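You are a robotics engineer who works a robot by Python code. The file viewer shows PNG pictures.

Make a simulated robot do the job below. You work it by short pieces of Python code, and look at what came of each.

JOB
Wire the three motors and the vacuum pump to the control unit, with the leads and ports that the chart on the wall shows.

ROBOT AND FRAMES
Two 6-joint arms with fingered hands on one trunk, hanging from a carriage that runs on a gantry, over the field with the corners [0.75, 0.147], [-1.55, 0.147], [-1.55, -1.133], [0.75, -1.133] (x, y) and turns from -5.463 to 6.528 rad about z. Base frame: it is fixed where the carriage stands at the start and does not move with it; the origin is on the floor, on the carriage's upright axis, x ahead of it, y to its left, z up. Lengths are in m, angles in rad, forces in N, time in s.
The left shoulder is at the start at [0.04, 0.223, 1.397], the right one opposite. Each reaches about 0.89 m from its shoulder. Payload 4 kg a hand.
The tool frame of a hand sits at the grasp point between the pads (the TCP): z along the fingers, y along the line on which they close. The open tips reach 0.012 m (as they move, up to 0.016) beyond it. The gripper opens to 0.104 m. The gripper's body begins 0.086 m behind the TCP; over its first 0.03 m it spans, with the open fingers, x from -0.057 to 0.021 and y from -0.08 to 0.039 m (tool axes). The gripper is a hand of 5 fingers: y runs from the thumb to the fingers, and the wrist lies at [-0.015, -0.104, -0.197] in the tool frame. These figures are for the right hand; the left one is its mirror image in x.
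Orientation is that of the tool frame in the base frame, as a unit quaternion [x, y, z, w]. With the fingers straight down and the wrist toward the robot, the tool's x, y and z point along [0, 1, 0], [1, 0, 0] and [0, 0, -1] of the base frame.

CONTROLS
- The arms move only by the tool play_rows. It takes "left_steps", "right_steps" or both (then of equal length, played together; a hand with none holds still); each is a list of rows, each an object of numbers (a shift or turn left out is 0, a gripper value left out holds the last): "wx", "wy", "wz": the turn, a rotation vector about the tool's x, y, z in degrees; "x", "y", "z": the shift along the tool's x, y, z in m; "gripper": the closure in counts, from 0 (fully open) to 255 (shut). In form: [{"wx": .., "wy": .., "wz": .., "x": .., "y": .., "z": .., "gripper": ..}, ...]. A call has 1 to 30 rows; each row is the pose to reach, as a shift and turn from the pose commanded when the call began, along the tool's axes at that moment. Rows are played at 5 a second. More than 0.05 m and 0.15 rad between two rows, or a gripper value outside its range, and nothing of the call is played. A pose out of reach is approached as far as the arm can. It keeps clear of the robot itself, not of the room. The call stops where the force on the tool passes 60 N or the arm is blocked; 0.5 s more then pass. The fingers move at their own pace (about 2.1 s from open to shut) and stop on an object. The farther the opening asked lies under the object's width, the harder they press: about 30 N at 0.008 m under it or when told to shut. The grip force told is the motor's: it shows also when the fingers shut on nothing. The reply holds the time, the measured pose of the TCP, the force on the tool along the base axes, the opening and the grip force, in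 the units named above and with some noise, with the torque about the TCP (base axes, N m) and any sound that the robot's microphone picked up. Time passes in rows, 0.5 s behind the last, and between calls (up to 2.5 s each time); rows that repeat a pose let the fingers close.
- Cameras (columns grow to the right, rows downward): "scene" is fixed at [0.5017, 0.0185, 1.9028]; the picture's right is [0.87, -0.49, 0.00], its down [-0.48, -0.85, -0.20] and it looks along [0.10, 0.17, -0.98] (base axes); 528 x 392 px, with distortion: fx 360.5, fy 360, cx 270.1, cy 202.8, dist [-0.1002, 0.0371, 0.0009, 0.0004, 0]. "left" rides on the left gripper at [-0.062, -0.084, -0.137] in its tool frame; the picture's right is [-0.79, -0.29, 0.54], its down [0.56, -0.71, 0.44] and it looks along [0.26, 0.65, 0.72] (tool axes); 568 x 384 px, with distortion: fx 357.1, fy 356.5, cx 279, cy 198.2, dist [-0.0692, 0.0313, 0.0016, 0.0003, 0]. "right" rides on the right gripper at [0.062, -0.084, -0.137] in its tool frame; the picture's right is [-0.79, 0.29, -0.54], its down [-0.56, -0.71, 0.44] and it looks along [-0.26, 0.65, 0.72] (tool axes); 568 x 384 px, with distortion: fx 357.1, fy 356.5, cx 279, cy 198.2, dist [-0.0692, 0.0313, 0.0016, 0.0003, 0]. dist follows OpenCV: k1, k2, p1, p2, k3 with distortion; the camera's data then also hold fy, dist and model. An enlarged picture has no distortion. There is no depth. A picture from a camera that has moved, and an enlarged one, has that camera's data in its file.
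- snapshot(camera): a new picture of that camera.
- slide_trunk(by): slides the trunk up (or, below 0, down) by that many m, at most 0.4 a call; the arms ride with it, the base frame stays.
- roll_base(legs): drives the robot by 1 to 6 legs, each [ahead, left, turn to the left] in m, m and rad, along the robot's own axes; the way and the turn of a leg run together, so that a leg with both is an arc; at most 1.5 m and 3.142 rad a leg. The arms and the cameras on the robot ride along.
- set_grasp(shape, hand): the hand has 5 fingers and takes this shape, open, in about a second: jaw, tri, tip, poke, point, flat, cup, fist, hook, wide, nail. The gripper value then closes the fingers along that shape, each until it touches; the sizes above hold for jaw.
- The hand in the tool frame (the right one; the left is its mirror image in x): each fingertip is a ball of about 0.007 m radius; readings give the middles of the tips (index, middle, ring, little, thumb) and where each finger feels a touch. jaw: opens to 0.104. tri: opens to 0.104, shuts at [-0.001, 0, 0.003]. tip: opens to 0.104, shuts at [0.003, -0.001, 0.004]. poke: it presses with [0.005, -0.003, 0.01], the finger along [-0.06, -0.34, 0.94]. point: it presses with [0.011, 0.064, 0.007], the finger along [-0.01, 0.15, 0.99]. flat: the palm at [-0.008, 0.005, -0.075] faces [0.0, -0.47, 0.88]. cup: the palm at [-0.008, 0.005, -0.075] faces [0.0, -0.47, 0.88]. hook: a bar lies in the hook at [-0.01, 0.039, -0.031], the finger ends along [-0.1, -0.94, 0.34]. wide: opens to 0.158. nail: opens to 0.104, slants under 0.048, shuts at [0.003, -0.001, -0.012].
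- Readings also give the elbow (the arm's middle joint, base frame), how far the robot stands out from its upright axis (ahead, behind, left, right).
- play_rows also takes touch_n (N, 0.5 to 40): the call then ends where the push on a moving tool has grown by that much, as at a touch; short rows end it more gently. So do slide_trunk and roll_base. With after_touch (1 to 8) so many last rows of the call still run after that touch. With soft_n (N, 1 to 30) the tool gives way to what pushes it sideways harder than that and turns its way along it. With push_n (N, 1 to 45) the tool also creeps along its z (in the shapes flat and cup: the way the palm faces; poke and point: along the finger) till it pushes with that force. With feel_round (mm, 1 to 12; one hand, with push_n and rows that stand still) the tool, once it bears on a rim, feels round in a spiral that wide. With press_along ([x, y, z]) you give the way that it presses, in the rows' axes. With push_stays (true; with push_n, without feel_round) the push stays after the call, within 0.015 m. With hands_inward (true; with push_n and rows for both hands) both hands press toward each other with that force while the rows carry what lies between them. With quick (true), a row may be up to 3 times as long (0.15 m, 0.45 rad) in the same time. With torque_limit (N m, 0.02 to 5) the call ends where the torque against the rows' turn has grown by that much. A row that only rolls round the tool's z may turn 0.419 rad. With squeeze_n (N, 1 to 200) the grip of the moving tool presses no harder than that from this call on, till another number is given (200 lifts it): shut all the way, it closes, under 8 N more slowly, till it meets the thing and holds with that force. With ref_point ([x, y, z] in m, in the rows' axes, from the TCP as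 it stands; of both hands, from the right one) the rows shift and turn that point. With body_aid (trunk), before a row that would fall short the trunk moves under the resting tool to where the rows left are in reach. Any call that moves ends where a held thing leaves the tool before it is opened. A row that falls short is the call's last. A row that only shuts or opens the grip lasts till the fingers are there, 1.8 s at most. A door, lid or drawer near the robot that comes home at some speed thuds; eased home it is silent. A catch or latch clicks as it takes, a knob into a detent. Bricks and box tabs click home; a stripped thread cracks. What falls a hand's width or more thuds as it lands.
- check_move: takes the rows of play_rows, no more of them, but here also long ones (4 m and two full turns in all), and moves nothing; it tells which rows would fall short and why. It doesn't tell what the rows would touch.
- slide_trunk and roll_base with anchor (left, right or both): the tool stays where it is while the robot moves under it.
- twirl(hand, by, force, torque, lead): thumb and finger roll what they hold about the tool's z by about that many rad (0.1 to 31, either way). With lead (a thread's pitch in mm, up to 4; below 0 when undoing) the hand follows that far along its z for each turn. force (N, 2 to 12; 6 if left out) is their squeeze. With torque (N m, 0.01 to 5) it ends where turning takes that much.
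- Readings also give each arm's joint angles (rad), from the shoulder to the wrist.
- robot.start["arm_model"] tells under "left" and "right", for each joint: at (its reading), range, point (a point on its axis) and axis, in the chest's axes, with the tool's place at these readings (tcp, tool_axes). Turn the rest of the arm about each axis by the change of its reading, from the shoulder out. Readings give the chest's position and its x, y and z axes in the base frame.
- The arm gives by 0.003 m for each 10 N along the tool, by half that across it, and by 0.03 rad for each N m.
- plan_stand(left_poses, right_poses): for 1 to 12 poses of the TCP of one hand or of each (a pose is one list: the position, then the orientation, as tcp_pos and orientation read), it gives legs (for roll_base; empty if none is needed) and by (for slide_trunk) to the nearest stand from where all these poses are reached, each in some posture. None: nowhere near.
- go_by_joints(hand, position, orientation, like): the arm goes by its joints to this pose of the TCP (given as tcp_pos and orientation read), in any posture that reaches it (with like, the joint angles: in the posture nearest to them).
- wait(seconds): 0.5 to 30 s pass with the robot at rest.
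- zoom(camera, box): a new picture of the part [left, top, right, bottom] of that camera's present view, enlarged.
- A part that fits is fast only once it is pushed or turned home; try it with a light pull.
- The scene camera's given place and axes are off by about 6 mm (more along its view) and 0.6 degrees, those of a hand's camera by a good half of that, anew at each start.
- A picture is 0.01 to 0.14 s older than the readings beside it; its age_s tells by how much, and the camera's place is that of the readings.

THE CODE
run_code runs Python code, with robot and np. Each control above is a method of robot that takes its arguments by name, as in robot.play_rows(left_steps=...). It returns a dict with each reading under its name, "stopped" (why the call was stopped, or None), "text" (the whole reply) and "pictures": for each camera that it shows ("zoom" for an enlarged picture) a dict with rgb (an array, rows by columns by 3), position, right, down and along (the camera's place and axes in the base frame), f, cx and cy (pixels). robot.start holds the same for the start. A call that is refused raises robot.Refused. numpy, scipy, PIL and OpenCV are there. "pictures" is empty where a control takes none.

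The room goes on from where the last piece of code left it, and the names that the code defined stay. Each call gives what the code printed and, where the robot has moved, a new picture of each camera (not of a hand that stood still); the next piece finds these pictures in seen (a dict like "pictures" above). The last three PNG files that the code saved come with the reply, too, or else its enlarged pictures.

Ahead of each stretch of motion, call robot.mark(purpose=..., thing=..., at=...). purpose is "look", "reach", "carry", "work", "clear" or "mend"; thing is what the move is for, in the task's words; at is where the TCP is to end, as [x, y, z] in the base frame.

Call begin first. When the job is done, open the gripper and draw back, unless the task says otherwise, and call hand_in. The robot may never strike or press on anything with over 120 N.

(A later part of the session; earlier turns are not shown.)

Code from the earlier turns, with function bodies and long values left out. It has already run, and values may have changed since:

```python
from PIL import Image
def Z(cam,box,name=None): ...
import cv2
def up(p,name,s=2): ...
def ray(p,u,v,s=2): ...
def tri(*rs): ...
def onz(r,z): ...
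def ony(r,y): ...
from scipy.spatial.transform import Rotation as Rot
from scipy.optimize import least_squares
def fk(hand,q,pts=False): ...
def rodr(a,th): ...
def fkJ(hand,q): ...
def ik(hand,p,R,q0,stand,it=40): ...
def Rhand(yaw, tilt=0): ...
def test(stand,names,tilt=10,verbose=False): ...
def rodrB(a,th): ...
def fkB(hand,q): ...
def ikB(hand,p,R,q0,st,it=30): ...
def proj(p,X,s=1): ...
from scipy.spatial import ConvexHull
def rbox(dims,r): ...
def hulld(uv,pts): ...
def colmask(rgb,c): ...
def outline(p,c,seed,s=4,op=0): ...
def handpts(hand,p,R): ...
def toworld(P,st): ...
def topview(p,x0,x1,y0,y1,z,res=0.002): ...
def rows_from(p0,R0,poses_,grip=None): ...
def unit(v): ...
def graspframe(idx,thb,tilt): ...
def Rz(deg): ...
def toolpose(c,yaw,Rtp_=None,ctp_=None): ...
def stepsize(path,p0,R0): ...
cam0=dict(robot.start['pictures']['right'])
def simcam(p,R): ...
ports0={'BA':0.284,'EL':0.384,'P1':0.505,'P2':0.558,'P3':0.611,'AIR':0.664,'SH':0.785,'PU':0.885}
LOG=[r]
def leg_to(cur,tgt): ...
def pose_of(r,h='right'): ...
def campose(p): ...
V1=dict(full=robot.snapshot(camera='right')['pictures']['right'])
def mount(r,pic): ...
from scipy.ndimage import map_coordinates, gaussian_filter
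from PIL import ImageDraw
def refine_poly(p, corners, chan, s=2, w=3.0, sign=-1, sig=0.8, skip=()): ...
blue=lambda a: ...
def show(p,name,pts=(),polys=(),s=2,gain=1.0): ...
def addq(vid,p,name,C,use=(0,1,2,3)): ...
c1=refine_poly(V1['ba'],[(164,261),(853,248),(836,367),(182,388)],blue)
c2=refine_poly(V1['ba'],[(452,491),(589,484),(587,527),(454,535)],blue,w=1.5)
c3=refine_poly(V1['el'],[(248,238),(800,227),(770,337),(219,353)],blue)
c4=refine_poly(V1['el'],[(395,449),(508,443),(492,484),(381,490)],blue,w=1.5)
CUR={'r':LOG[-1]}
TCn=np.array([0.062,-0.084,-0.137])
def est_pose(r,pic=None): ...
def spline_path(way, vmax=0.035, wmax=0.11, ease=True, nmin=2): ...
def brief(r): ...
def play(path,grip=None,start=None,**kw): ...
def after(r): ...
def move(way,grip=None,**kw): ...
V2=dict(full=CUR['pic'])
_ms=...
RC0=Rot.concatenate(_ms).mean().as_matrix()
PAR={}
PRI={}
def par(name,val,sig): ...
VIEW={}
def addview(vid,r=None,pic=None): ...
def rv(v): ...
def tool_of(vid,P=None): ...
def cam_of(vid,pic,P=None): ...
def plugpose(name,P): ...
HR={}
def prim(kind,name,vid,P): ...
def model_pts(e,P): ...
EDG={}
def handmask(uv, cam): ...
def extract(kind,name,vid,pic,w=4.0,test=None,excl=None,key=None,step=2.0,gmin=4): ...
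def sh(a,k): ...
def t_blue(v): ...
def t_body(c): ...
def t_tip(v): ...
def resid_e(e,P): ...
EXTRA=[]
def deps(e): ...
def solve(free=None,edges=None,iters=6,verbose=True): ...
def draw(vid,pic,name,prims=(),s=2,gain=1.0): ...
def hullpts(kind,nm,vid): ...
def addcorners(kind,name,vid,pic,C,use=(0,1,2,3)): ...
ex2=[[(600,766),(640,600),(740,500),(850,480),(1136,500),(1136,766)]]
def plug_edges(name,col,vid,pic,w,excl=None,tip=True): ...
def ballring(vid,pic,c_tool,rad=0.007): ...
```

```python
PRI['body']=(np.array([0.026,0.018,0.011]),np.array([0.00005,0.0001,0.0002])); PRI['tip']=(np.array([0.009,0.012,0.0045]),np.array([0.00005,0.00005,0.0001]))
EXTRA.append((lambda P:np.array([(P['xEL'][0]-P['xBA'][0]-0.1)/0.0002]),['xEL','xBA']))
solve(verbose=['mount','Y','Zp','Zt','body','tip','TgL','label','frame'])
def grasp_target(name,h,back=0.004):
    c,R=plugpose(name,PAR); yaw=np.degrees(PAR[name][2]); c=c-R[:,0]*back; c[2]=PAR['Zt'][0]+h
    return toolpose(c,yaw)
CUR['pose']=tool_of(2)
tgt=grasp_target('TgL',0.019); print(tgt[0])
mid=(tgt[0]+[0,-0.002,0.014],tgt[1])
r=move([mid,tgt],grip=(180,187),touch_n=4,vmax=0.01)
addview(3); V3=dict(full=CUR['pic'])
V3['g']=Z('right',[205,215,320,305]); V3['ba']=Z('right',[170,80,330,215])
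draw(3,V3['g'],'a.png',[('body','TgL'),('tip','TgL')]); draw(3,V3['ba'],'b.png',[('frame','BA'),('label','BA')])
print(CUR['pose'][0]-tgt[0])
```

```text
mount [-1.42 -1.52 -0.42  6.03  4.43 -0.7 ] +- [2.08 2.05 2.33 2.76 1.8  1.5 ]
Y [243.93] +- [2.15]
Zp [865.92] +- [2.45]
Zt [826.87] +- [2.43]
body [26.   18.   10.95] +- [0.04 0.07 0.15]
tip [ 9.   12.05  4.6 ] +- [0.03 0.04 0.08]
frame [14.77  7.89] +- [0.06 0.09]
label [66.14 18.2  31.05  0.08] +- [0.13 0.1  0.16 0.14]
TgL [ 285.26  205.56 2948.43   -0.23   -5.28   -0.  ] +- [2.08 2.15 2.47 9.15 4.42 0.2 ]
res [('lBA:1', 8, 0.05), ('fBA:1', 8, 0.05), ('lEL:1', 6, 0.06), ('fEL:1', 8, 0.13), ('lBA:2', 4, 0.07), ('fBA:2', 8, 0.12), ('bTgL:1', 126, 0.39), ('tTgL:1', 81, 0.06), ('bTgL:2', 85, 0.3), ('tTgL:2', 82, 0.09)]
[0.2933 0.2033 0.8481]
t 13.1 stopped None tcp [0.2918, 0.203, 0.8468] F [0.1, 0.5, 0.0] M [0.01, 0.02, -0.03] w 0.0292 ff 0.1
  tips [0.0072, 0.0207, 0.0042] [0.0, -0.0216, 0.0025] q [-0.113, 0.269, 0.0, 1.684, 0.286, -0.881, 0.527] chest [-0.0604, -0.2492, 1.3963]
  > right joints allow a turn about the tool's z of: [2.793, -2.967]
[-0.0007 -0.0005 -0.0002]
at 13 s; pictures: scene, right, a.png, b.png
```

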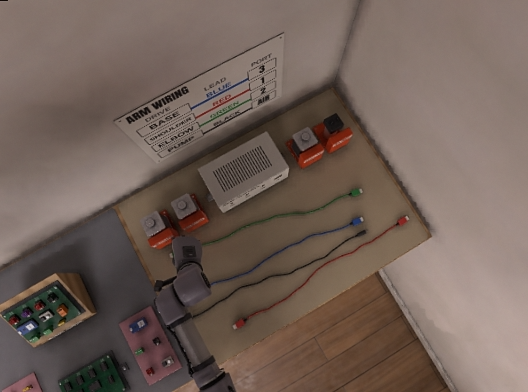

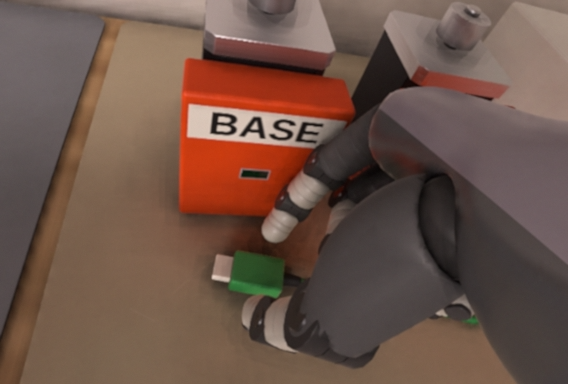

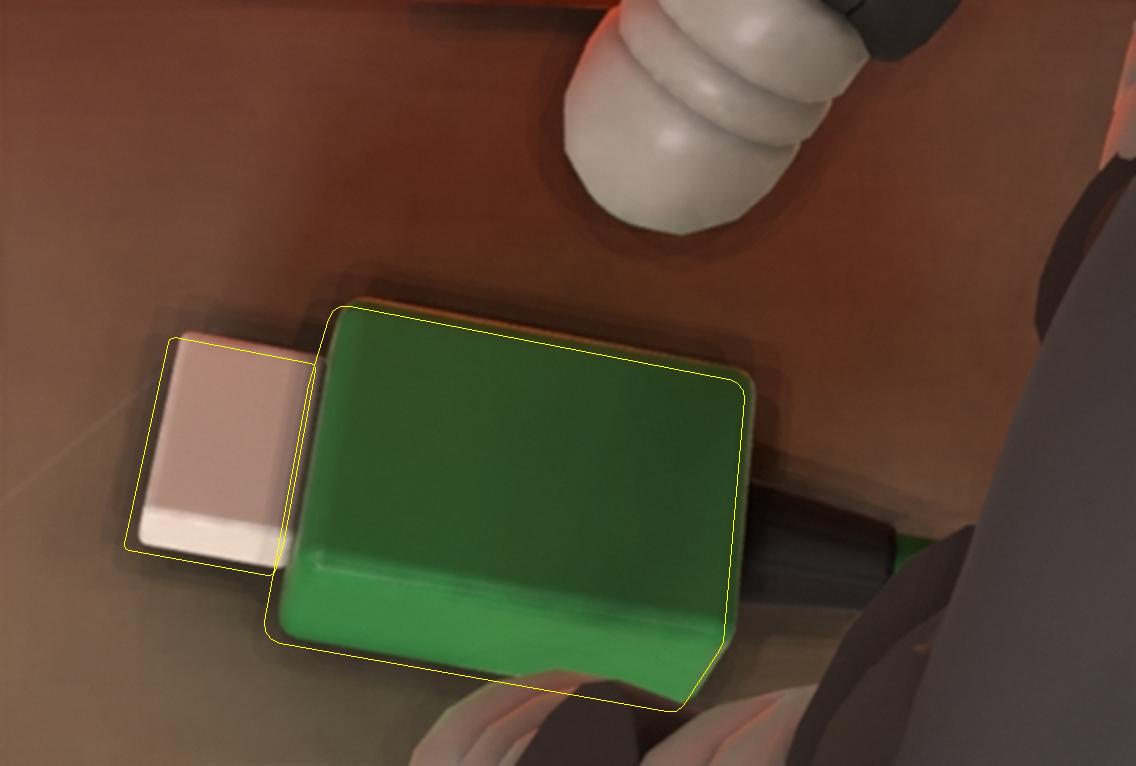

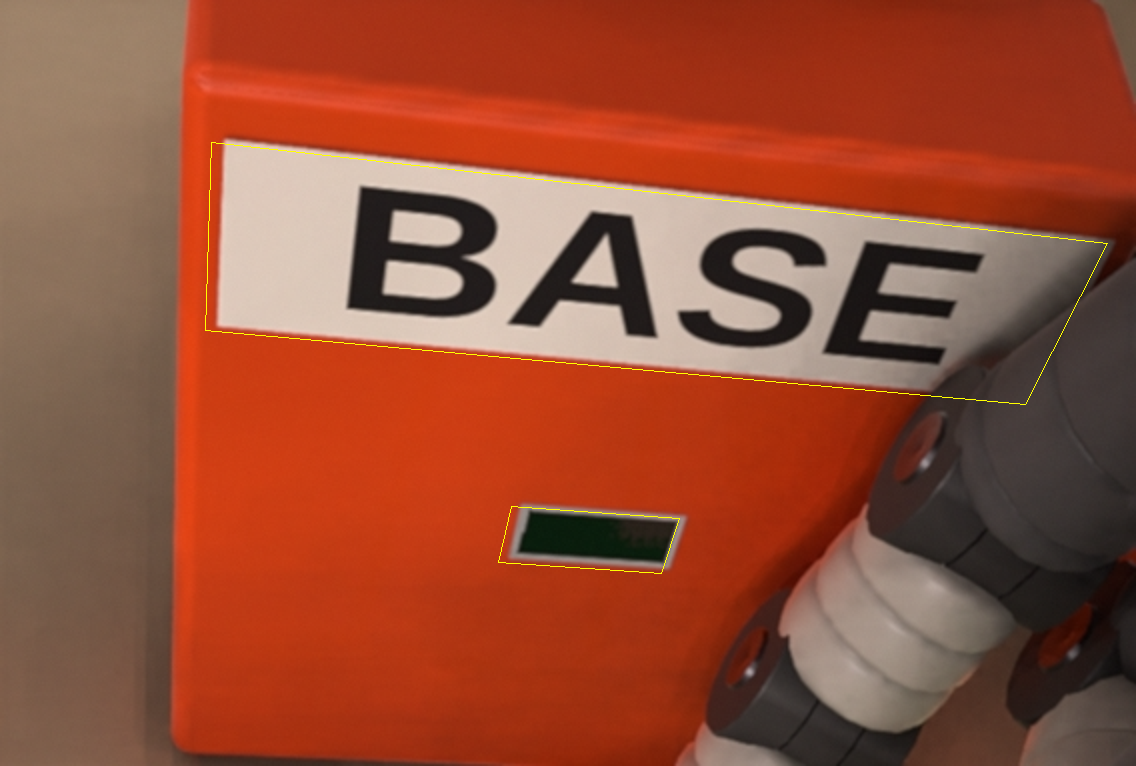

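```python
ex3=[[(400,766),(440,700),(540,660),(640,670),(700,700),(790,660),(1136,500),(1136,766)]]
exb=[[(920,400),(1000,330),(1136,240),(1136,766),(680,766)]]
for w in (9,3):
    plug_edges('TgL','g',3,V3['g'],w,ex3)
    extract('label','BA',3,V3['ba'],w=w,test=t_blue,excl=exb); extract('frame','BA',3,V3['ba'],w=min(w,6),test=t_blue)
    solve(iters=5,verbose=['mount','Y','Zp','Zt','TgL','v3'] if w==3 else False)
CUR['pose']=tool_of(3)
tgt=grasp_target('TgL',0.012); low=grasp_target('TgL',0.002)
p0=CUR['pose'][0]
path=[(p0+(tgt[0]-p0)*s,tgt[1]) for s in (0.55,1.0)]+[(tgt[0]-[0,0,0.001*k],tgt[1]) for k in range(1,11)]
r=play(path,touch_n=2.5)
addview(4); V4=dict(full=CUR['pic'])
p,R=CUR['pose']
print('tips',[p+R@np.array(r['right_fingertips'][i]) for i in (0,4)])
V4['g']=Z('right',[205,215,320,305]); V4['ba']=Z('right',[170,70,330,205])
draw(4,V4['g'],'a.png',[('body','TgL'),('tip','TgL')])
```

```text
mount [-1.08 -1.27 -0.32  5.01  4.57 -0.78] +- [2.05 2.01 2.33 2.57 1.59 1.42]
Y [244.59] +- [2.08]
Zp [866.12] +- [2.42]
Zt [826.93] +- [2.41]
TgL [ 285.39  206.3  2948.14    1.58   -6.8    -0.  ] +- [2.04 2.08 2.24 8.94 4.08 0.2 ]
v3 [-0.44 -0.21 -0.04  0.08 -0.24  0.12] +- [0.31 0.33 0.31 0.92 0.77 0.86]
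res [('lBA:1', 8, 0.03), ('fBA:1', 8, 0.09), ('lEL:1', 6, 0.09), ('fEL:1', 8, 0.23), ('lBA:2', 4, 0.05), ('fBA:2', 8, 0.05), ('bTgL:1', 126, 0.4), ('tTgL:1', 81, 0.07), ('bTgL:2', 85, 0.3), ('tTgL:2', 82, 0.09), ('bTgL:3', 118, 0.61), ('tTgL:3', 82, 0.02), ('lBA:3', 75, 0.02), ('fBA:3', 78, 0.2)]
t 15.8 stopped None tcp [0.2962, 0.2051, 0.8308] F [0.1, -1.1, 1.6] M [-0.04, 0.02, 0.0] w 0.0292 ff 0.0
  tips [0.0072, 0.0207, 0.0042] [0.0, -0.0216, 0.0025] q [-0.098, 0.257, 0.0, 1.62, 0.276, -0.838, 0.517] chest [-0.0603, -0.2492, 1.3963]
  > right_touch: [-, -, -, -, [-0.0066, -0.024, 0.0108]]
  > right joints allow a turn about the tool's z of: [2.967, -2.269]
tips [array([0.2978, 0.2275, 0.8297]), array([0.287 , 0.1859, 0.8305])]
at 16 s; pictures: scene, right, a.png
```

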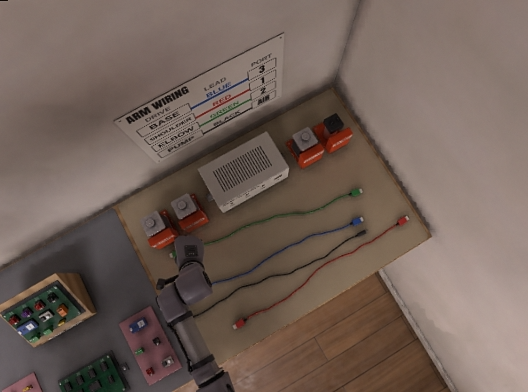

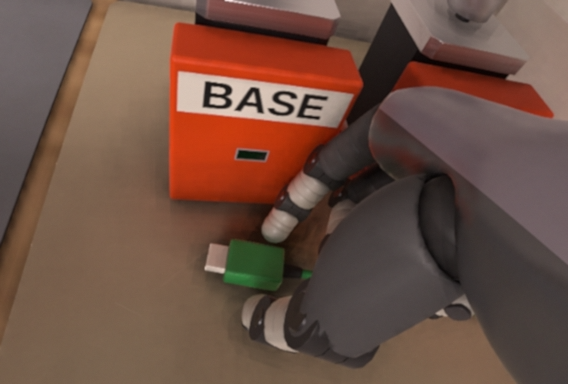

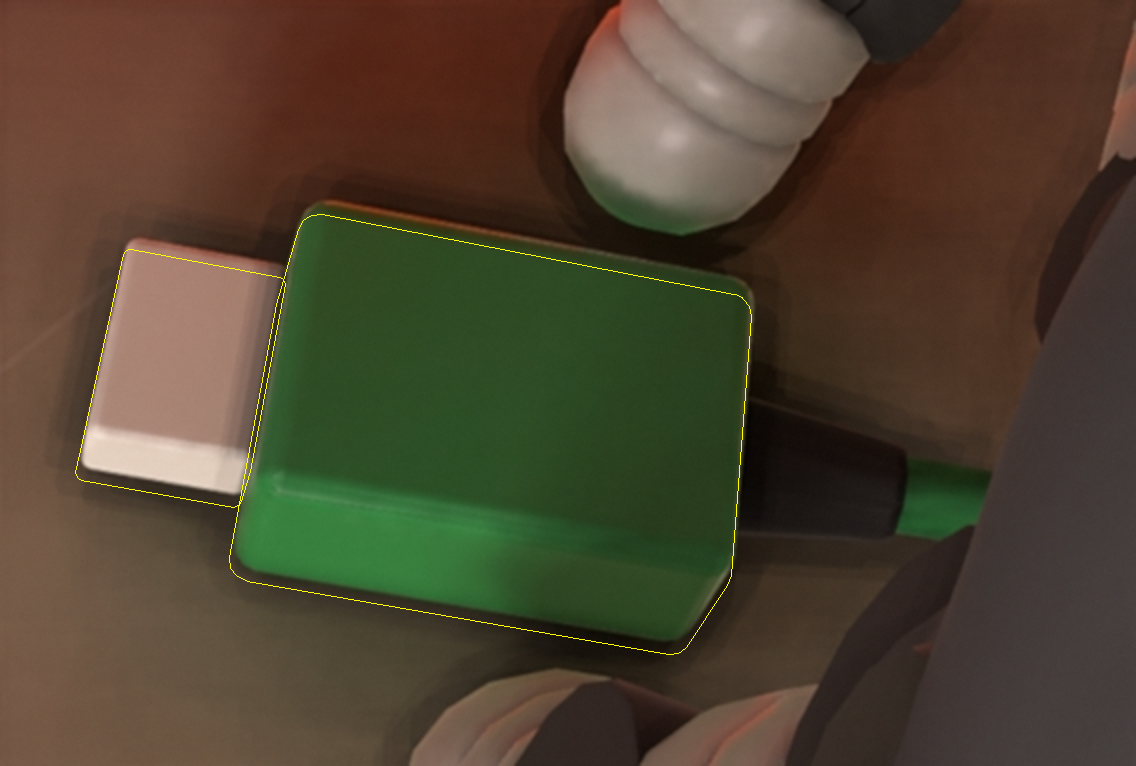

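```python
ex4=[[(400,766),(440,700),(540,660),(640,670),(700,700),(790,660),(1136,500),(1136,766)],[(550,0),(560,190),(680,245),(800,180),(950,0)]]
for w in (9,3):
    plug_edges('TgL','g',4,V4['g'],w,ex4)
    extract('label','BA',4,V4['ba'],w=w,test=t_blue,excl=[[(1000,420),(1136,330),(1136,766),(680,766)]]); extract('frame','BA',4,V4['ba'],w=min(w,6),test=t_blue)
    solve(iters=5,verbose=['mount','Y','Zp','Zt','TgL','v4'] if w==3 else False)
p,R=tool_of(4); tp=np.array([-0.0066,-0.024,0.0108]); print('touch',p+R@tp)
EXTRA.append((lambda P:np.array([((tool_of(4,P)[0]+tool_of(4,P)[1]@np.array([-0.0066,-0.024,0.0108]))[2]+0.0002-P['Zt'][0])/0.0005]),['v4','Zt']))
solve(iters=5,verbose=['mount','Y','Zp','Zt','TgL','v4'])
p,R=tool_of(4); c,Rp=plugpose('TgL',PAR)
print('tips in plug frame',[Rp.T@(p+R@np.array(CUR['r']['right_fingertips'][i])-c) for i in (0,4)])
print(Rot.from_matrix(R@grasp_target('TgL',0.0)[1].T).as_rotvec())
for k,v in CUR['r'].items():
    if 'touch' in k: print(k,v)
```

```text
mount [-1.02 -1.38 -0.29  3.9   4.81 -1.09] +- [2.04 2.   2.33 2.43 1.46 1.35]
Y [244.87] +- [2.06]
Zp [866.32] +- [2.4]
Zt [826.94] +- [2.4]
TgL [ 285.41  206.69 2948.36    3.42   -7.24   -0.  ] +- [2.02 2.05 2.1  8.75 3.76 0.2 ]
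v4 [-0.13 -0.46 -0.01 -0.17 -0.52  0.36] +- [0.27 0.28 0.27 0.87 0.73 0.81]
res [('lBA:2', 4, 0.05), ('fBA:2', 8, 0.04), ('bTgL:1', 126, 0.44), ('tTgL:1', 81, 0.07), ('bTgL:2', 85, 0.28), ('tTgL:2', 82, 0.06), ('bTgL:3', 118, 0.68), ('tTgL:3', 82, 0.02), ('lBA:3', 75, 0.03), ('fBA:3', 78, 0.1), ('bTgL:4', 135, 0.56), ('tTgL:4', 82, 0.1), ('lBA:4', 95, 0.02), ('fBA:4', 82, 0.18)]
touch [0.2889 0.1815 0.8205]
mount [-2.78 -1.14  5.18  4.21  4.7  -0.99] +- [1.92 2.   0.86 2.43 1.46 1.35]
Y [244.91] +- [2.06]
Zp [860.51] +- [0.69]
Zt [821.01] +- [0.56]
TgL [ 285.27  206.75 2948.48    3.42   -7.49    0.04] +- [2.02 2.05 2.1  8.75 3.75 0.2 ]
v4 [-0.17 -0.48 -0.01 -0.17 -0.51  0.35] +- [0.27 0.28 0.27 0.87 0.73 0.81]
res [('lBA:2', 4, 0.05), ('fBA:2', 8, 0.04), ('bTgL:1', 126, 0.41), ('tTgL:1', 81, 0.08), ('bTgL:2', 85, 0.28), ('tTgL:2', 82, 0.06), ('bTgL:3', 118, 0.7), ('tTgL:3', 82, 0.02), ('lBA:3', 75, 0.03), ('fBA:3', 78, 0.1), ('bTgL:4', 135, 0.57), ('tTgL:4', 82, 0.1), ('lBA:4', 95, 0.03), ('fBA:4', 82, 0.19)]
tips in plug frame [array([-0.0082, -0.0222,  0.0032]), array([-0.0056,  0.0206,  0.0039])]
[-0.0014 -0.0074 -0.0061]
right_touch [None, None, None, None, [-0.0066, -0.024, 0.0108]]
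at 16 s; pictures: none, as the robot has not moved
```

```python
PRI['mount']=(np.zeros(6),np.array([0.004]*3+[0.005]*3))
def tipobs(vid,pic,ctool,uv,sig):
    def f(P):
        p,R=tool_of(vid,P); return (proj(cam_of(vid,pic,P),p+R@np.array(ctool),2)[0]-np.array(uv))/sig
    return f
EXTRA.append((tipobs(4,V4['g'],[0.0072,0.0207,0.0042],(676,124),14),['mount']))
solve(iters=5,verbose=['mount','Y','Zp','Zt','TgL','v4'])
p,R=tool_of(4); c,Rp=plugpose('TgL',PAR)
print('tips in plug frame',[Rp.T@(p+R@np.array(CUR['r']['right_fingertips'][i])-c) for i in (0,4)])
show(V4['g'],'a.png',polys=[ballring(4,V4['g'],CUR['r']['right_fingertips'][i]) for i in (0,4)])
```

```text
mount [-2.76  1.14  5.23  3.79  5.22 -1.46] +- [0.84 1.04 0.63 2.46 1.47 1.36]
Y [247.12] +- [0.99]
Zp [860.45] +- [0.7]
Zt [820.95] +- [0.56]
TgL [ 286.16  208.96 2948.73    3.32   -7.77    0.03] +- [0.87 0.97 2.1  8.74 3.75 0.2 ]
v4 [-0.13 -0.47 -0.   -0.18 -0.54  0.35] +- [0.26 0.28 0.27 0.87 0.73 0.81]
res [('lBA:2', 4, 0.05), ('fBA:2', 8, 0.04), ('bTgL:1', 126, 0.41), ('tTgL:1', 81, 0.07), ('bTgL:2', 85, 0.28), ('tTgL:2', 82, 0.06), ('bTgL:3', 118, 0.7), ('tTgL:3', 82, 0.02), ('lBA:3', 75, 0.03), ('fBA:3', 78, 0.1), ('bTgL:4', 135, 0.56), ('tTgL:4', 82, 0.1), ('lBA:4', 95, 0.02), ('fBA:4', 82, 0.19)]
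tips in plug frame [array([-0.0078, -0.0199,  0.0033]), array([-0.0052,  0.023 ,  0.0039])]
at 16 s; pictures: a.png
```

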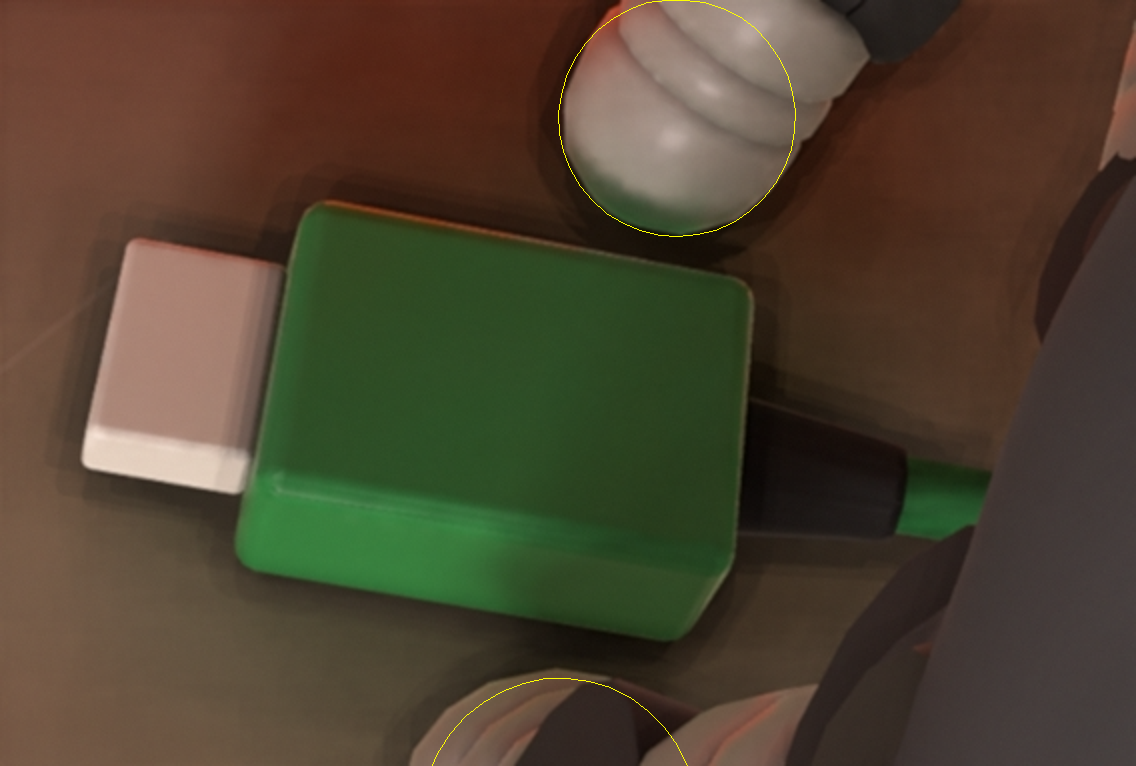

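```python
CUR['pose']=tool_of(4); p,R=CUR['pose']
t1=(p+Rp@np.array([0.0018,-0.0014,0.0001]),R)
r=play([t1,t1,t1],grip=[195,255,255])
addview(5); V5=dict(full=CUR['pic'])
V5['g']=Z('right',[205,215,320,305]); V5['ba']=Z('right',[170,70,330,205])
draw(5,V5['g'],'a.png',[('body','TgL'),('tip','TgL')])
```

```text
t 17.0 stopped None tcp [0.2941, 0.2057, 0.8323] F [0.4, 0.0, 0.7] M [0.0, -0.04, 0.01] w 0.0168 ff 29.1
  tips [0.0068, 0.0108, 0.0013] [-0.004, -0.0137, 0.0008] q [-0.093, 0.251, 0.0, 1.618, 0.269, -0.841, 0.515] chest [-0.0603, -0.2492, 1.3963]
  > right_mean force: [-0.12, -0.18, 0.34]
  > right_touch: [[0.0051, 0.0082, 0.0016], -, -, -, [-0.002, -0.0089, 0.0011]]
  > right joints allow a turn about the tool's z of: [2.967, -2.094]
at 17 s; pictures: scene, right, a.png
```

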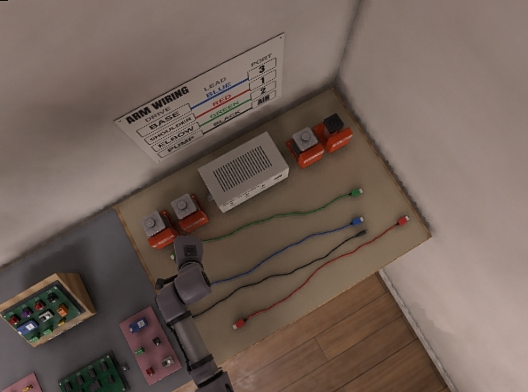

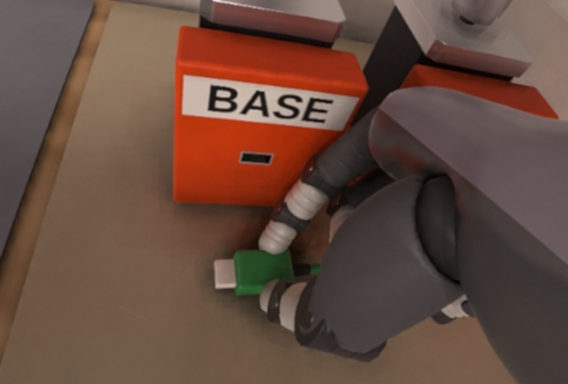

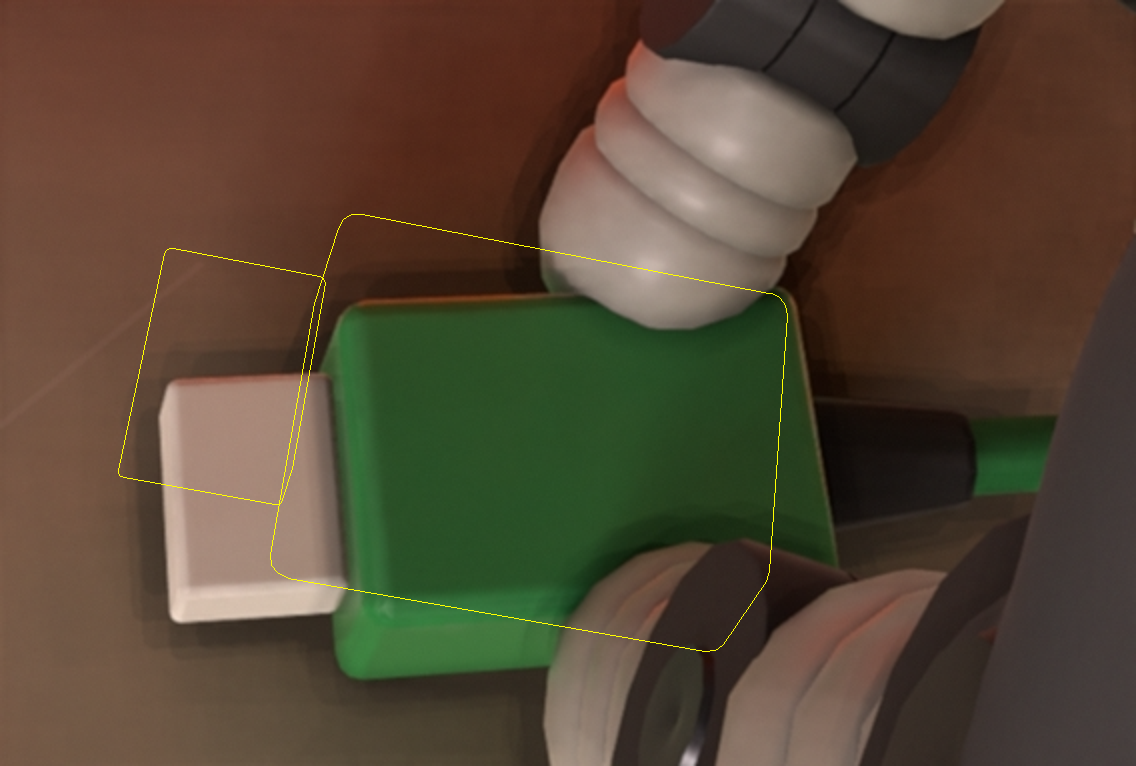

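```python
def inhand_init(name,vid,pic,pts2d,ptsloc,c0,R0):
    HR[name]=R0; par(name,np.r_[c0,0,0,0],[0.01]*3+[0.5]*3)
    cam=cam_of(vid,pic); p,R=tool_of(vid)
    def f(v):
        X=p+(v[:3]+np.array(ptsloc)@(R0@rv(v[3:])).T)@R.T
        return np.r_[((proj(cam,X,2)-np.array(pts2d))/5).ravel(),(v[:3]-c0)/0.004,v[3:]/0.3]
    s=least_squares(f,PAR[name],x_scale=[.001]*3+[.02]*3); HR[name]=R0@rv(s.x[3:]); par(name,np.r_[s.x[:3],0,0,0],[0.003]*3+[0.2]*3); print(s.fun.round(1))
p,R=tool_of(5); c,Rp=plugpose('TgL',PAR)
# tip corners: far-top-front, near-top-front, near-bottom-front; body: far-top-front, far-top-rear, near-bottom-front
inhand_init('HgL',5,V5['g'],[(174,380),(183,590),(175,622),(350,305),(790,290),(345,676)],
  [(0.022,-0.006,0.0022),(0.022,0.006,0.0022),(0.022,0.006,-0.0022),(0.0125,-0.0085,0.005),(-0.0125,-0.0085,0.005),(0.0125,0.0085,-0.005)],R.T@(c-p),R.T@Rp)
exh=[[(535,766),(540,650),(600,560),(700,530),(760,530),(860,560),(1136,500),(1136,766)],[(530,0),(530,300),(680,340),(790,290),(950,0)]]
for w in (8,4,3):
    plug_edges('HgL','g',5,V5['g'],w,exh)
    extract('label','BA',5,V5['ba'],w=w,test=t_blue,excl=[[(1000,420),(1136,330),(1136,766),(680,766)]]); extract('frame','BA',5,V5['ba'],w=min(w,6),test=t_blue)
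    solve(free=['HgL','v5'],iters=5,verbose=w==3)
def held_world(name,vid):
    p,R=tool_of(vid); c,Rh=plugpose(name,PAR); return p+R@c,R@Rh
def report_held(name,vid):
    c,Rw=held_world(name,vid); print('plug centre',c,'yaw,pitch(down+),roll',Rot.from_matrix(Rw).as_euler('ZYX',degrees=True).round(2),'tip',c+Rw[:,0]*0.022)
    ch,Rh=plugpose(name,PAR); r=CUR['r']
    print(' tips in plug frame',[(Rh.T@(np.array(r['right_fingertips'][i])-ch)).round(4) for i in (0,4)],'touch',[(Rh.T@(np.array(t)-ch)).round(4) for t in r.get('right_touch',[]) if t])
report_held('HgL',5)
draw(5,V5['g'],'a.png')
```

```text
[-0.6 -0.6 -0.1  0.3 -0.1 -0.1  0.   0.2 -0.3  0.5  1.  -0.3 -0.7 -0.5 -0.4 -0.1  0.   0.8]
HgL [  4.13  -1.9    7.35 -47.19  -8.77   5.29] +- [ 0.07  0.11  0.22 16.06 11.11  4.35]
v5 [ 0.11  1.08 -0.32 -0.18  0.2   0.  ] +- [0.05 0.08 0.07 0.85 0.75 0.9 ]
res [('bHgL:5', 61, 0.98), ('tHgL:5', 81, 0.14), ('lBA:5', 86, 0.01), ('fBA:5', 82, 0.1)]
plug centre [0.288  0.207  0.8267] yaw,pitch(down+),roll [-177.29   -0.16   -3.41] tip [0.266  0.206  0.8267]
 tips in plug frame [array([-0.0054, -0.0121,  0.0054]), array([-0.0034,  0.0146,  0.0049])] touch [array([-0.0055, -0.009 ,  0.0049]), array([-0.0038,  0.0094,  0.0047])]
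at 17 s; pictures: a.png
```

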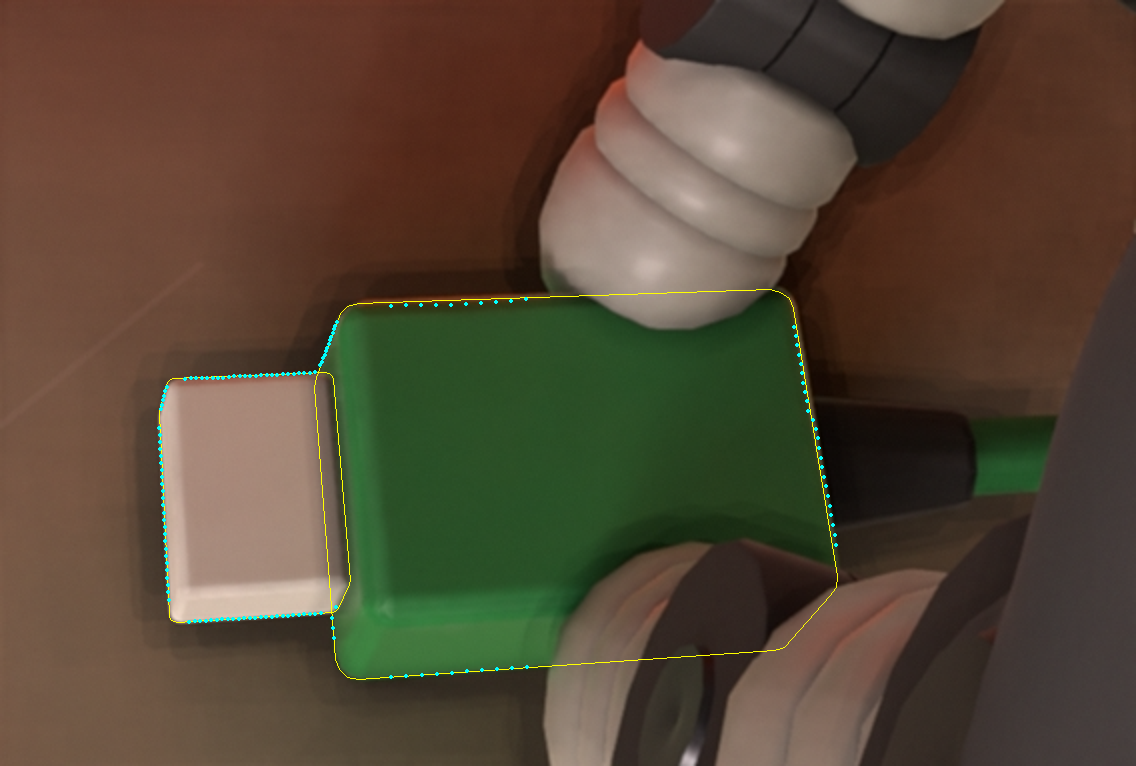

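```python
CUR['pose']=tool_of(5)
def tool_for_plug(name,c,Rw):
    ch,Rh=plugpose(name,PAR); R=Rw@Rh.T; return np.array(c)-R@ch,R
ch,Rh=plugpose('HgL',PAR); print('cam in plug frame',Rh.T@(TCn+PAR['mount'][:3]-ch))
def port(n): return np.array([PAR['x'+n][0],PAR['Y'][0],PAR['Zp'][0]])
def at_port(name,n,gap,dz=0.0):
    return tool_for_plug(name,port(n)+[0,-0.022-gap,dz],Rz(90))
c,Rw=held_world('HgL',5)
w1=(CUR['pose'][0]+[0.001,-0.004,0.014],CUR['pose'][1],0.009)
w2=tool_for_plug('HgL',[0.32,0.172,0.861],Rz(150))
w3=at_port('HgL','EL',0.06)
cm=simcam(*w3); print(proj(cm,[port('EL'),port('EL')+[-0.033,0,0.04],port('EL')+[0.033,0,0.04]]))
path=spline_path([CUR['pose'],w1,w2,w3]); print(len(path),stepsize(path,*CUR['pose']))
print(robot.check_move(right_steps=rows_from(*CUR['pose'],path))['text'])
```

```text
cam in plug frame [0.0407 0.0548 0.1558]
[[ 72.0435 284.711 ]
 [ 24.5284 352.5927]
 [ 61.4597 165.5213]]
19 (np.float64(0.0109), 0.1112)
every row is in reach
right fingertips at the last pose, as now bent (base frame): [[0.392, 0.159, 0.864], [0.369, 0.134, 0.915], [0.358, 0.12, 0.918], [0.349, 0.106, 0.918], [0.367, 0.161, 0.864]]
at 17 s; pictures: scene
```

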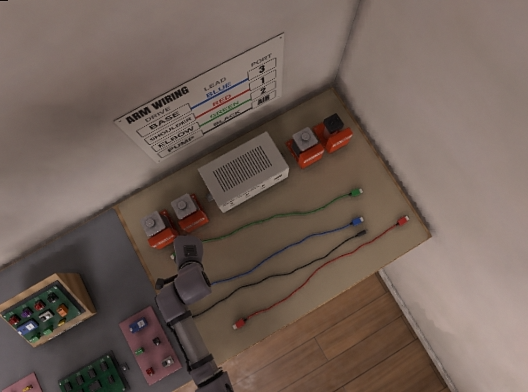

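```python
robot.mark(purpose="carry",thing="green lead's plug to the ELBOW motor",at=at_port('HgL','EL',-0.009)[0].round(3).tolist())
r=play(path)
addview(6); V6=dict(full=CUR['pic'])
def zoom_on(vid,X,margin=12,minw=96):
    cam=cam_of(vid,CUR['pic']); uv=proj(cam,X); lo=uv.min(0)-margin; hi=uv.max(0)+margin; c=(lo+hi)/2
    w=max(hi[0]-lo[0],(hi[1]-lo[1])*568/384,minw); h=w*384/568
    x0=np.clip(c[0]-w/2,0,568-w); y0=np.clip(c[1]-h/2,0,384-h)
    return Z('right',[int(x0),int(y0),int(x0+w),int(y0+h)])
V6['g']=Z('right',[205,230,320,310])
V6['el']=zoom_on(6,np.vstack([hullpts('label','EL',6),hullpts('frame','EL',6)]))
V6['p']=zoom_on(6,hullpts('frame','EL',6))
draw(6,V6['g'],'a.png',[('body','HgL'),('tip','HgL')]); draw(6,V6['el'],'b.png',[('label','EL'),('frame','EL')])
```

```text
t 21.3 stopped None tcp [0.3801, 0.158, 0.8651] F [-0.1, 0.4, 0.9] M [-0.01, -0.02, -0.02] w 0.0165 ff 29.9
  tips [0.0077, 0.0118, 0.0016] [0.0012, -0.0146, 0.002] q [0.044, 0.112, 0.0, 1.51, -0.51, -1.562, 2.129] chest [-0.0603, -0.2493, 1.3963]
  > right_touch: [[0.0057, 0.0082, 0.002], -, -, -, [0.0018, -0.0106, 0.002]]
  > right joints allow a turn about the tool's z of: [1.047, -4.887]
at 21 s; pictures: scene, right, a.png, b.png
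```

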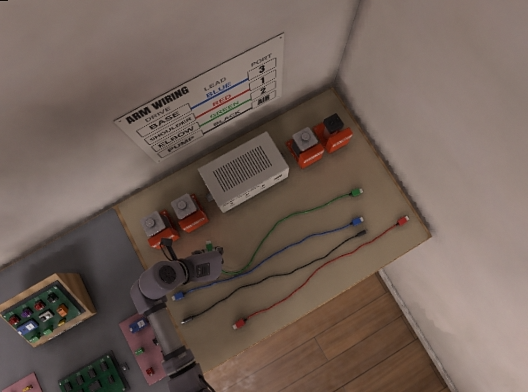

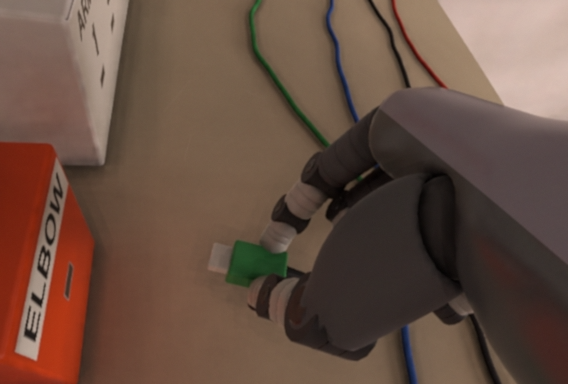

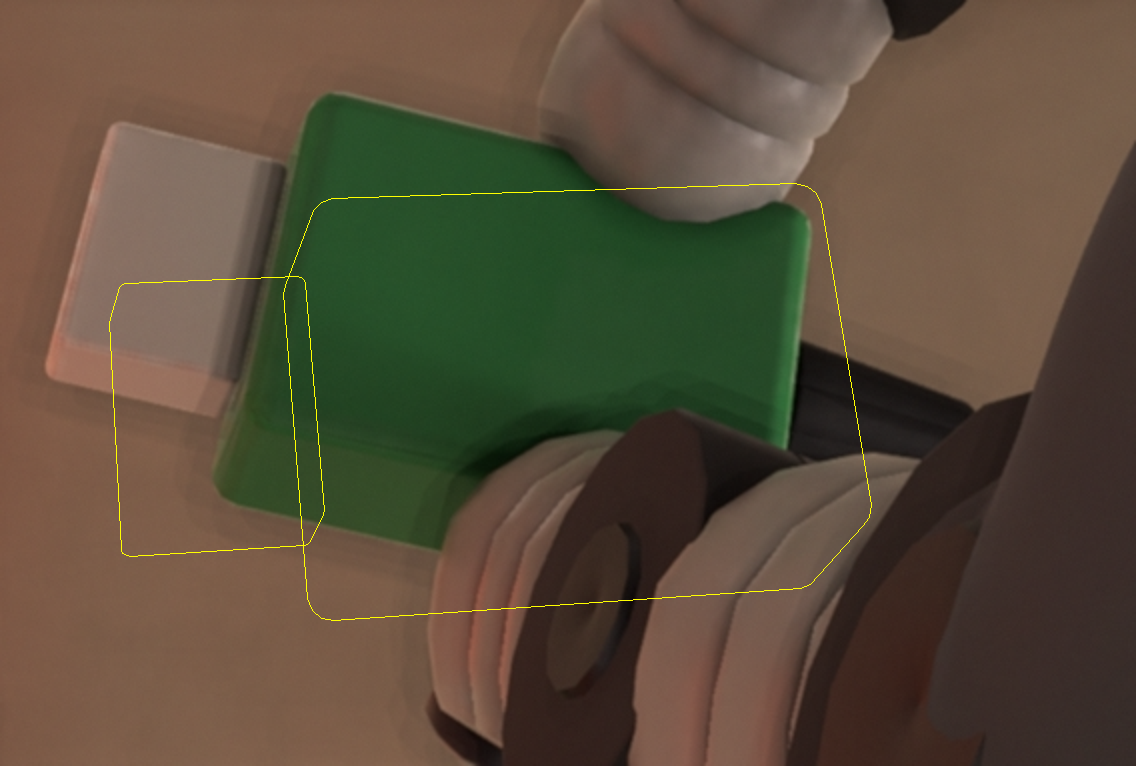

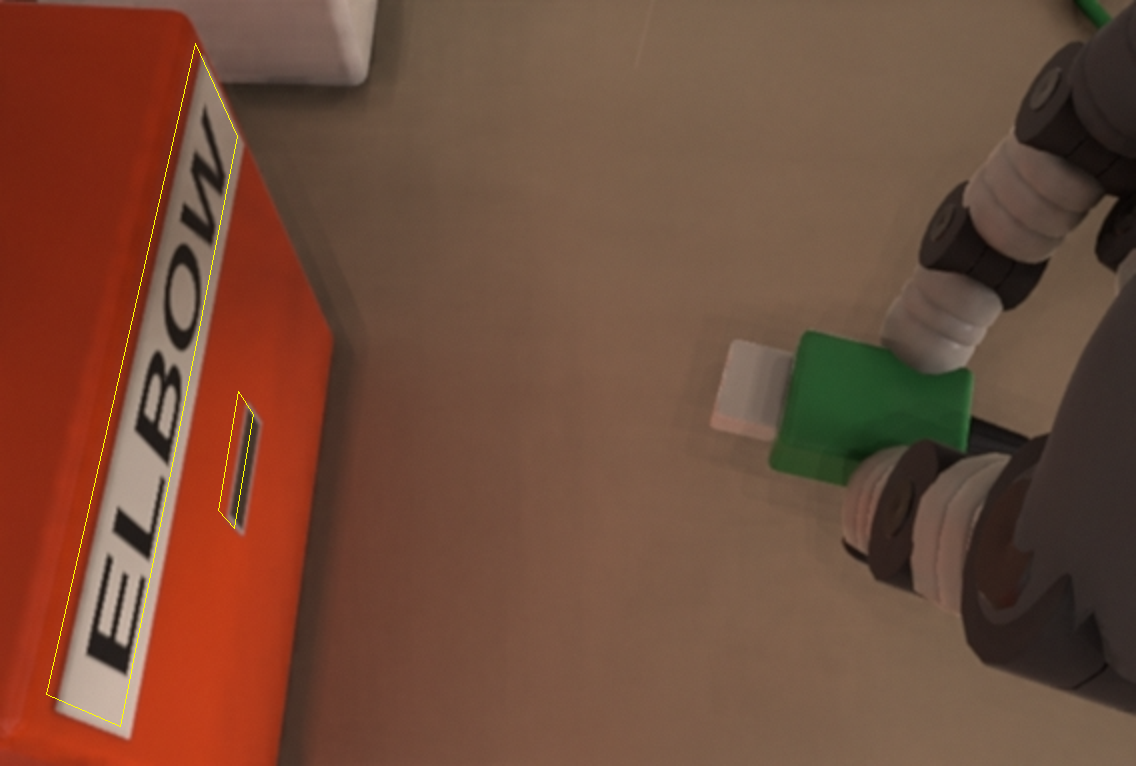

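```python
CORN={'tff':(0.022,-0.0058,0.0021),'tnf':(0.022,0.0058,0.0021),'tnb':(0.022,0.0058,-0.0021),'bff':(0.0125,-0.0085,0.005),'bfr':(-0.0125,-0.0085,0.005),'bnb':(0.0125,0.0085,-0.005)}
ch,Rh=plugpose('HgL',PAR)
inhand_init('HgL6',6,V6['g'],[(117,124),(66,335),(48,376),(325,94),(806,212),(218,490)],list(CORN.values()),ch,Rh)
def hand_excl(pic):
    # thumb and index as seen in the plain picture, mapped into this enlargement (2x coordinates)
    full=CUR['pic']; out=[]
    def mp(q):
        o,d=ray(full,*q,s=1); return proj(pic,o+d,2)[0]
    return out
exh=[[(425,766),(425,560),(450,490),(540,425),(680,400),(800,445),(1136,380),(1136,766)],[(530,0),(535,150),(600,200),(700,232),(785,205),(950,0)]]
for w in (12,5,3):
    plug_edges('HgL6','g',6,V6['g'],min(w,8),exh)
    extract('label','EL',6,V6['el'],w=w*0.7,test=t_blue)
    if w<12: extract('frame','EL',6,V6['p'],w=w,test=t_blue)
    solve(iters=5,verbose=['mount','Y','Zp','Zt','xEL','v6','HgL6','frame','label'] if w==3 else False)
report_held('HgL6',6)
draw(6,V6['g'],'a.png'); draw(6,V6['p'],'b.png')
```

```text
[-0.4 -0.4 -0.4  0.3  0.3 -0.6  0.2 -0.  -0.3  0.2  0.7  0.5  0.8  0.3  0.2  0.2 -0.2 -0.9]
mount [-1.72  1.49  5.16  7.44  3.45 -0.05] +- [0.42 0.43 0.55 1.68 0.91 0.89]
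Y [246.87] +- [0.4]
Zp [860.46] +- [0.62]
Zt [820.99] +- [0.51]
frame [14.7   7.73] +- [0.04 0.04]
label [66.15 18.18 30.97 -0.07] +- [0.11 0.05 0.1  0.05]
xEL [380.55] +- [0.37]
v6 [ 0.18  0.11 -0.12  0.67 -0.11 -0.11] +- [0.46 0.47 0.28 0.89 0.93 0.87]
HgL6 [  8.27  -1.64   7.46 -31.19  20.67 -16.58] +- [ 0.37  0.38  0.52 19.67 12.67  5.97]
res [('lBA:3', 75, 0.03), ('fBA:3', 78, 0.05), ('bTgL:4', 135, 0.63), ('tTgL:4', 82, 0.11), ('lBA:4', 95, 0.03), ('fBA:4', 82, 0.12), ('bHgL:5', 61, 0.4), ('tHgL:5', 81, 0.12), ('lBA:5', 86, 0.04), ('fBA:5', 82, 0.1), ('bHgL6:6', 43, 0.21), ('tHgL6:6', 83, 0.07), ('lEL:6', 94, 0.1), ('fEL:6', 92, 0.17)]
plug centre [0.383  0.1678 0.8607] yaw,pitch(down+),roll [73.97 -2.2   2.28] tip [0.3891 0.1889 0.8616]
 tips in plug frame [array([-0.0048, -0.013 ,  0.0049]), array([-0.0056,  0.0142,  0.0039])] touch [array([-0.0058, -0.0091,  0.0041]), array([-0.0058,  0.0101,  0.0039])]
at 21 s; pictures: a.png, b.png
```

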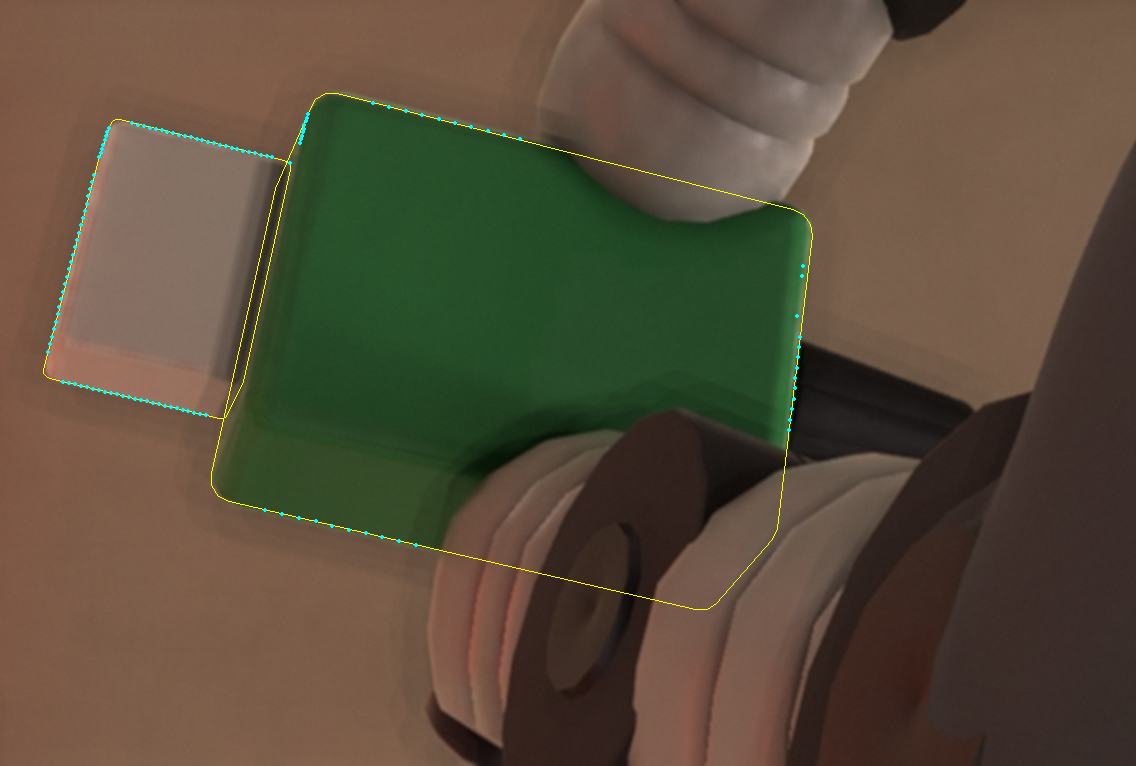

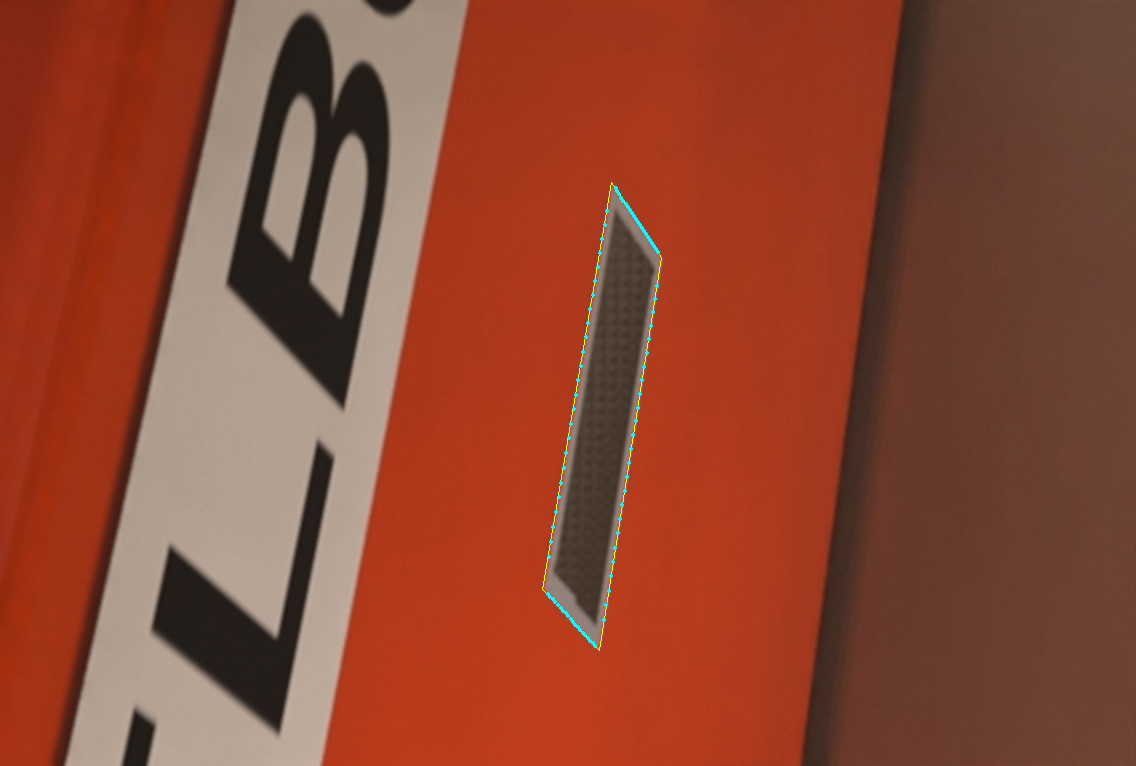

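```python
STATE={'H':'HgL6','vid':6,'col':'g'}
def newview():
    STATE['vid']+=1; addview(STATE['vid']); return STATE['vid']
def fit_held(vid,pic,ws=(12,6,3),base=None):
    old=base or STATE['H']; nm='H%s%d'%(STATE['col'],vid); c,Rh=plugpose(old,PAR)
    HR[nm]=Rh; par(nm,np.r_[c,0,0,0],[0.002]*3+[0.15]*3)
    for w in ws:
        plug_edges(nm,STATE['col'],vid,pic,w); solve(free=[nm],iters=4,verbose=False)
    STATE['H']=nm; return nm
def rel_port(n,vid=None,nm=None):
    vid=vid or STATE['vid']; nm=nm or STATE['H']; c,Rw=held_world(nm,vid); tip=c+Rw[:,0]*STATE.get('reach',0.022)
    e=Rot.from_matrix(Rw).as_euler('ZYX',degrees=True)
    print('tip - port (mm)',((tip-port(n))*1000).round(2),'yaw %.1f pitch(down+) %.1f roll %.1f'%tuple(e))
def observe(n,ws=(12,6,3),face=True):
    vid=newview(); D={}
    D['g']=Z('right',[195,225,315,310]); nm=fit_held(vid,D['g'],ws)
    if face:
        D['l']=zoom_on(vid,np.vstack([hullpts('label',n,vid),hullpts('frame',n,vid)])); D['p']=zoom_on(vid,hullpts('frame',n,vid))
        for w in (8,4,2.5):
            extract('label',n,vid,D['l'],w=w,test=t_blue)
            if w<8: extract('frame',n,vid,D['p'],w=w,test=t_blue)
            solve(free=['v%d'%vid],iters=4,verbose=w==2.5)
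        draw(vid,D['l'],'b.png',[('frame',n)])
    CUR['pose']=tool_of(vid); CUR['D']=D
    draw(vid,D['g'],'a.png'); report_held(nm,vid); rel_port(n); return D
CUR['pose']=tool_of(6)
r=move([at_port('HgL6','EL',0.02)],vmax=0.015,wmax=0.07)
observe('EL');
```

```text
t 22.7 stopped None tcp [0.3802, 0.196, 0.8656] F [0.7, 0.1, 0.2] M [0.0, 0.01, 0.0] w 0.0165 ff 30.2
  tips [0.0065, 0.0111, 0.0018] [0.0005, -0.0134, 0.0013] q [0.089, 0.119, 0.0, 1.45, -0.52, -1.419, 1.881] chest [-0.0602, -0.2492, 1.3963]
  > right_touch: [[0.0059, 0.008, 0.0016], -, -, -, [0.001, -0.0087, 0.0023]]
  > right joints allow a turn about the tool's z of: [1.222, -4.538]
v7 [-0.1  -0.8  -0.72  1.47  0.11  0.54] +- [0.17 0.04 0.39 0.71 0.98 0.76]
res [('bHg7:7', 47, 0.59), ('tHg7:7', 50, 0.16), ('lEL:7', 80, 0.11), ('fEL:7', 92, 0.53)]
plug centre [0.3819 0.2031 0.8585] yaw,pitch(down+),roll [91.12  5.78 22.47] tip [0.3815 0.225  0.8563]
 tips in plug frame [array([-0.0052, -0.0073,  0.0099]), array([-0.0056,  0.0161,  0.0004])] touch [array([-0.0052, -0.0043,  0.0089]), array([-0.0058,  0.0113,  0.0011])]
tip - port (mm) [  0.91 -21.89  -4.16] yaw 91.1 pitch(down+) 5.8 roll 22.5
at 23 s; pictures: scene, right, b.png, a.png
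```

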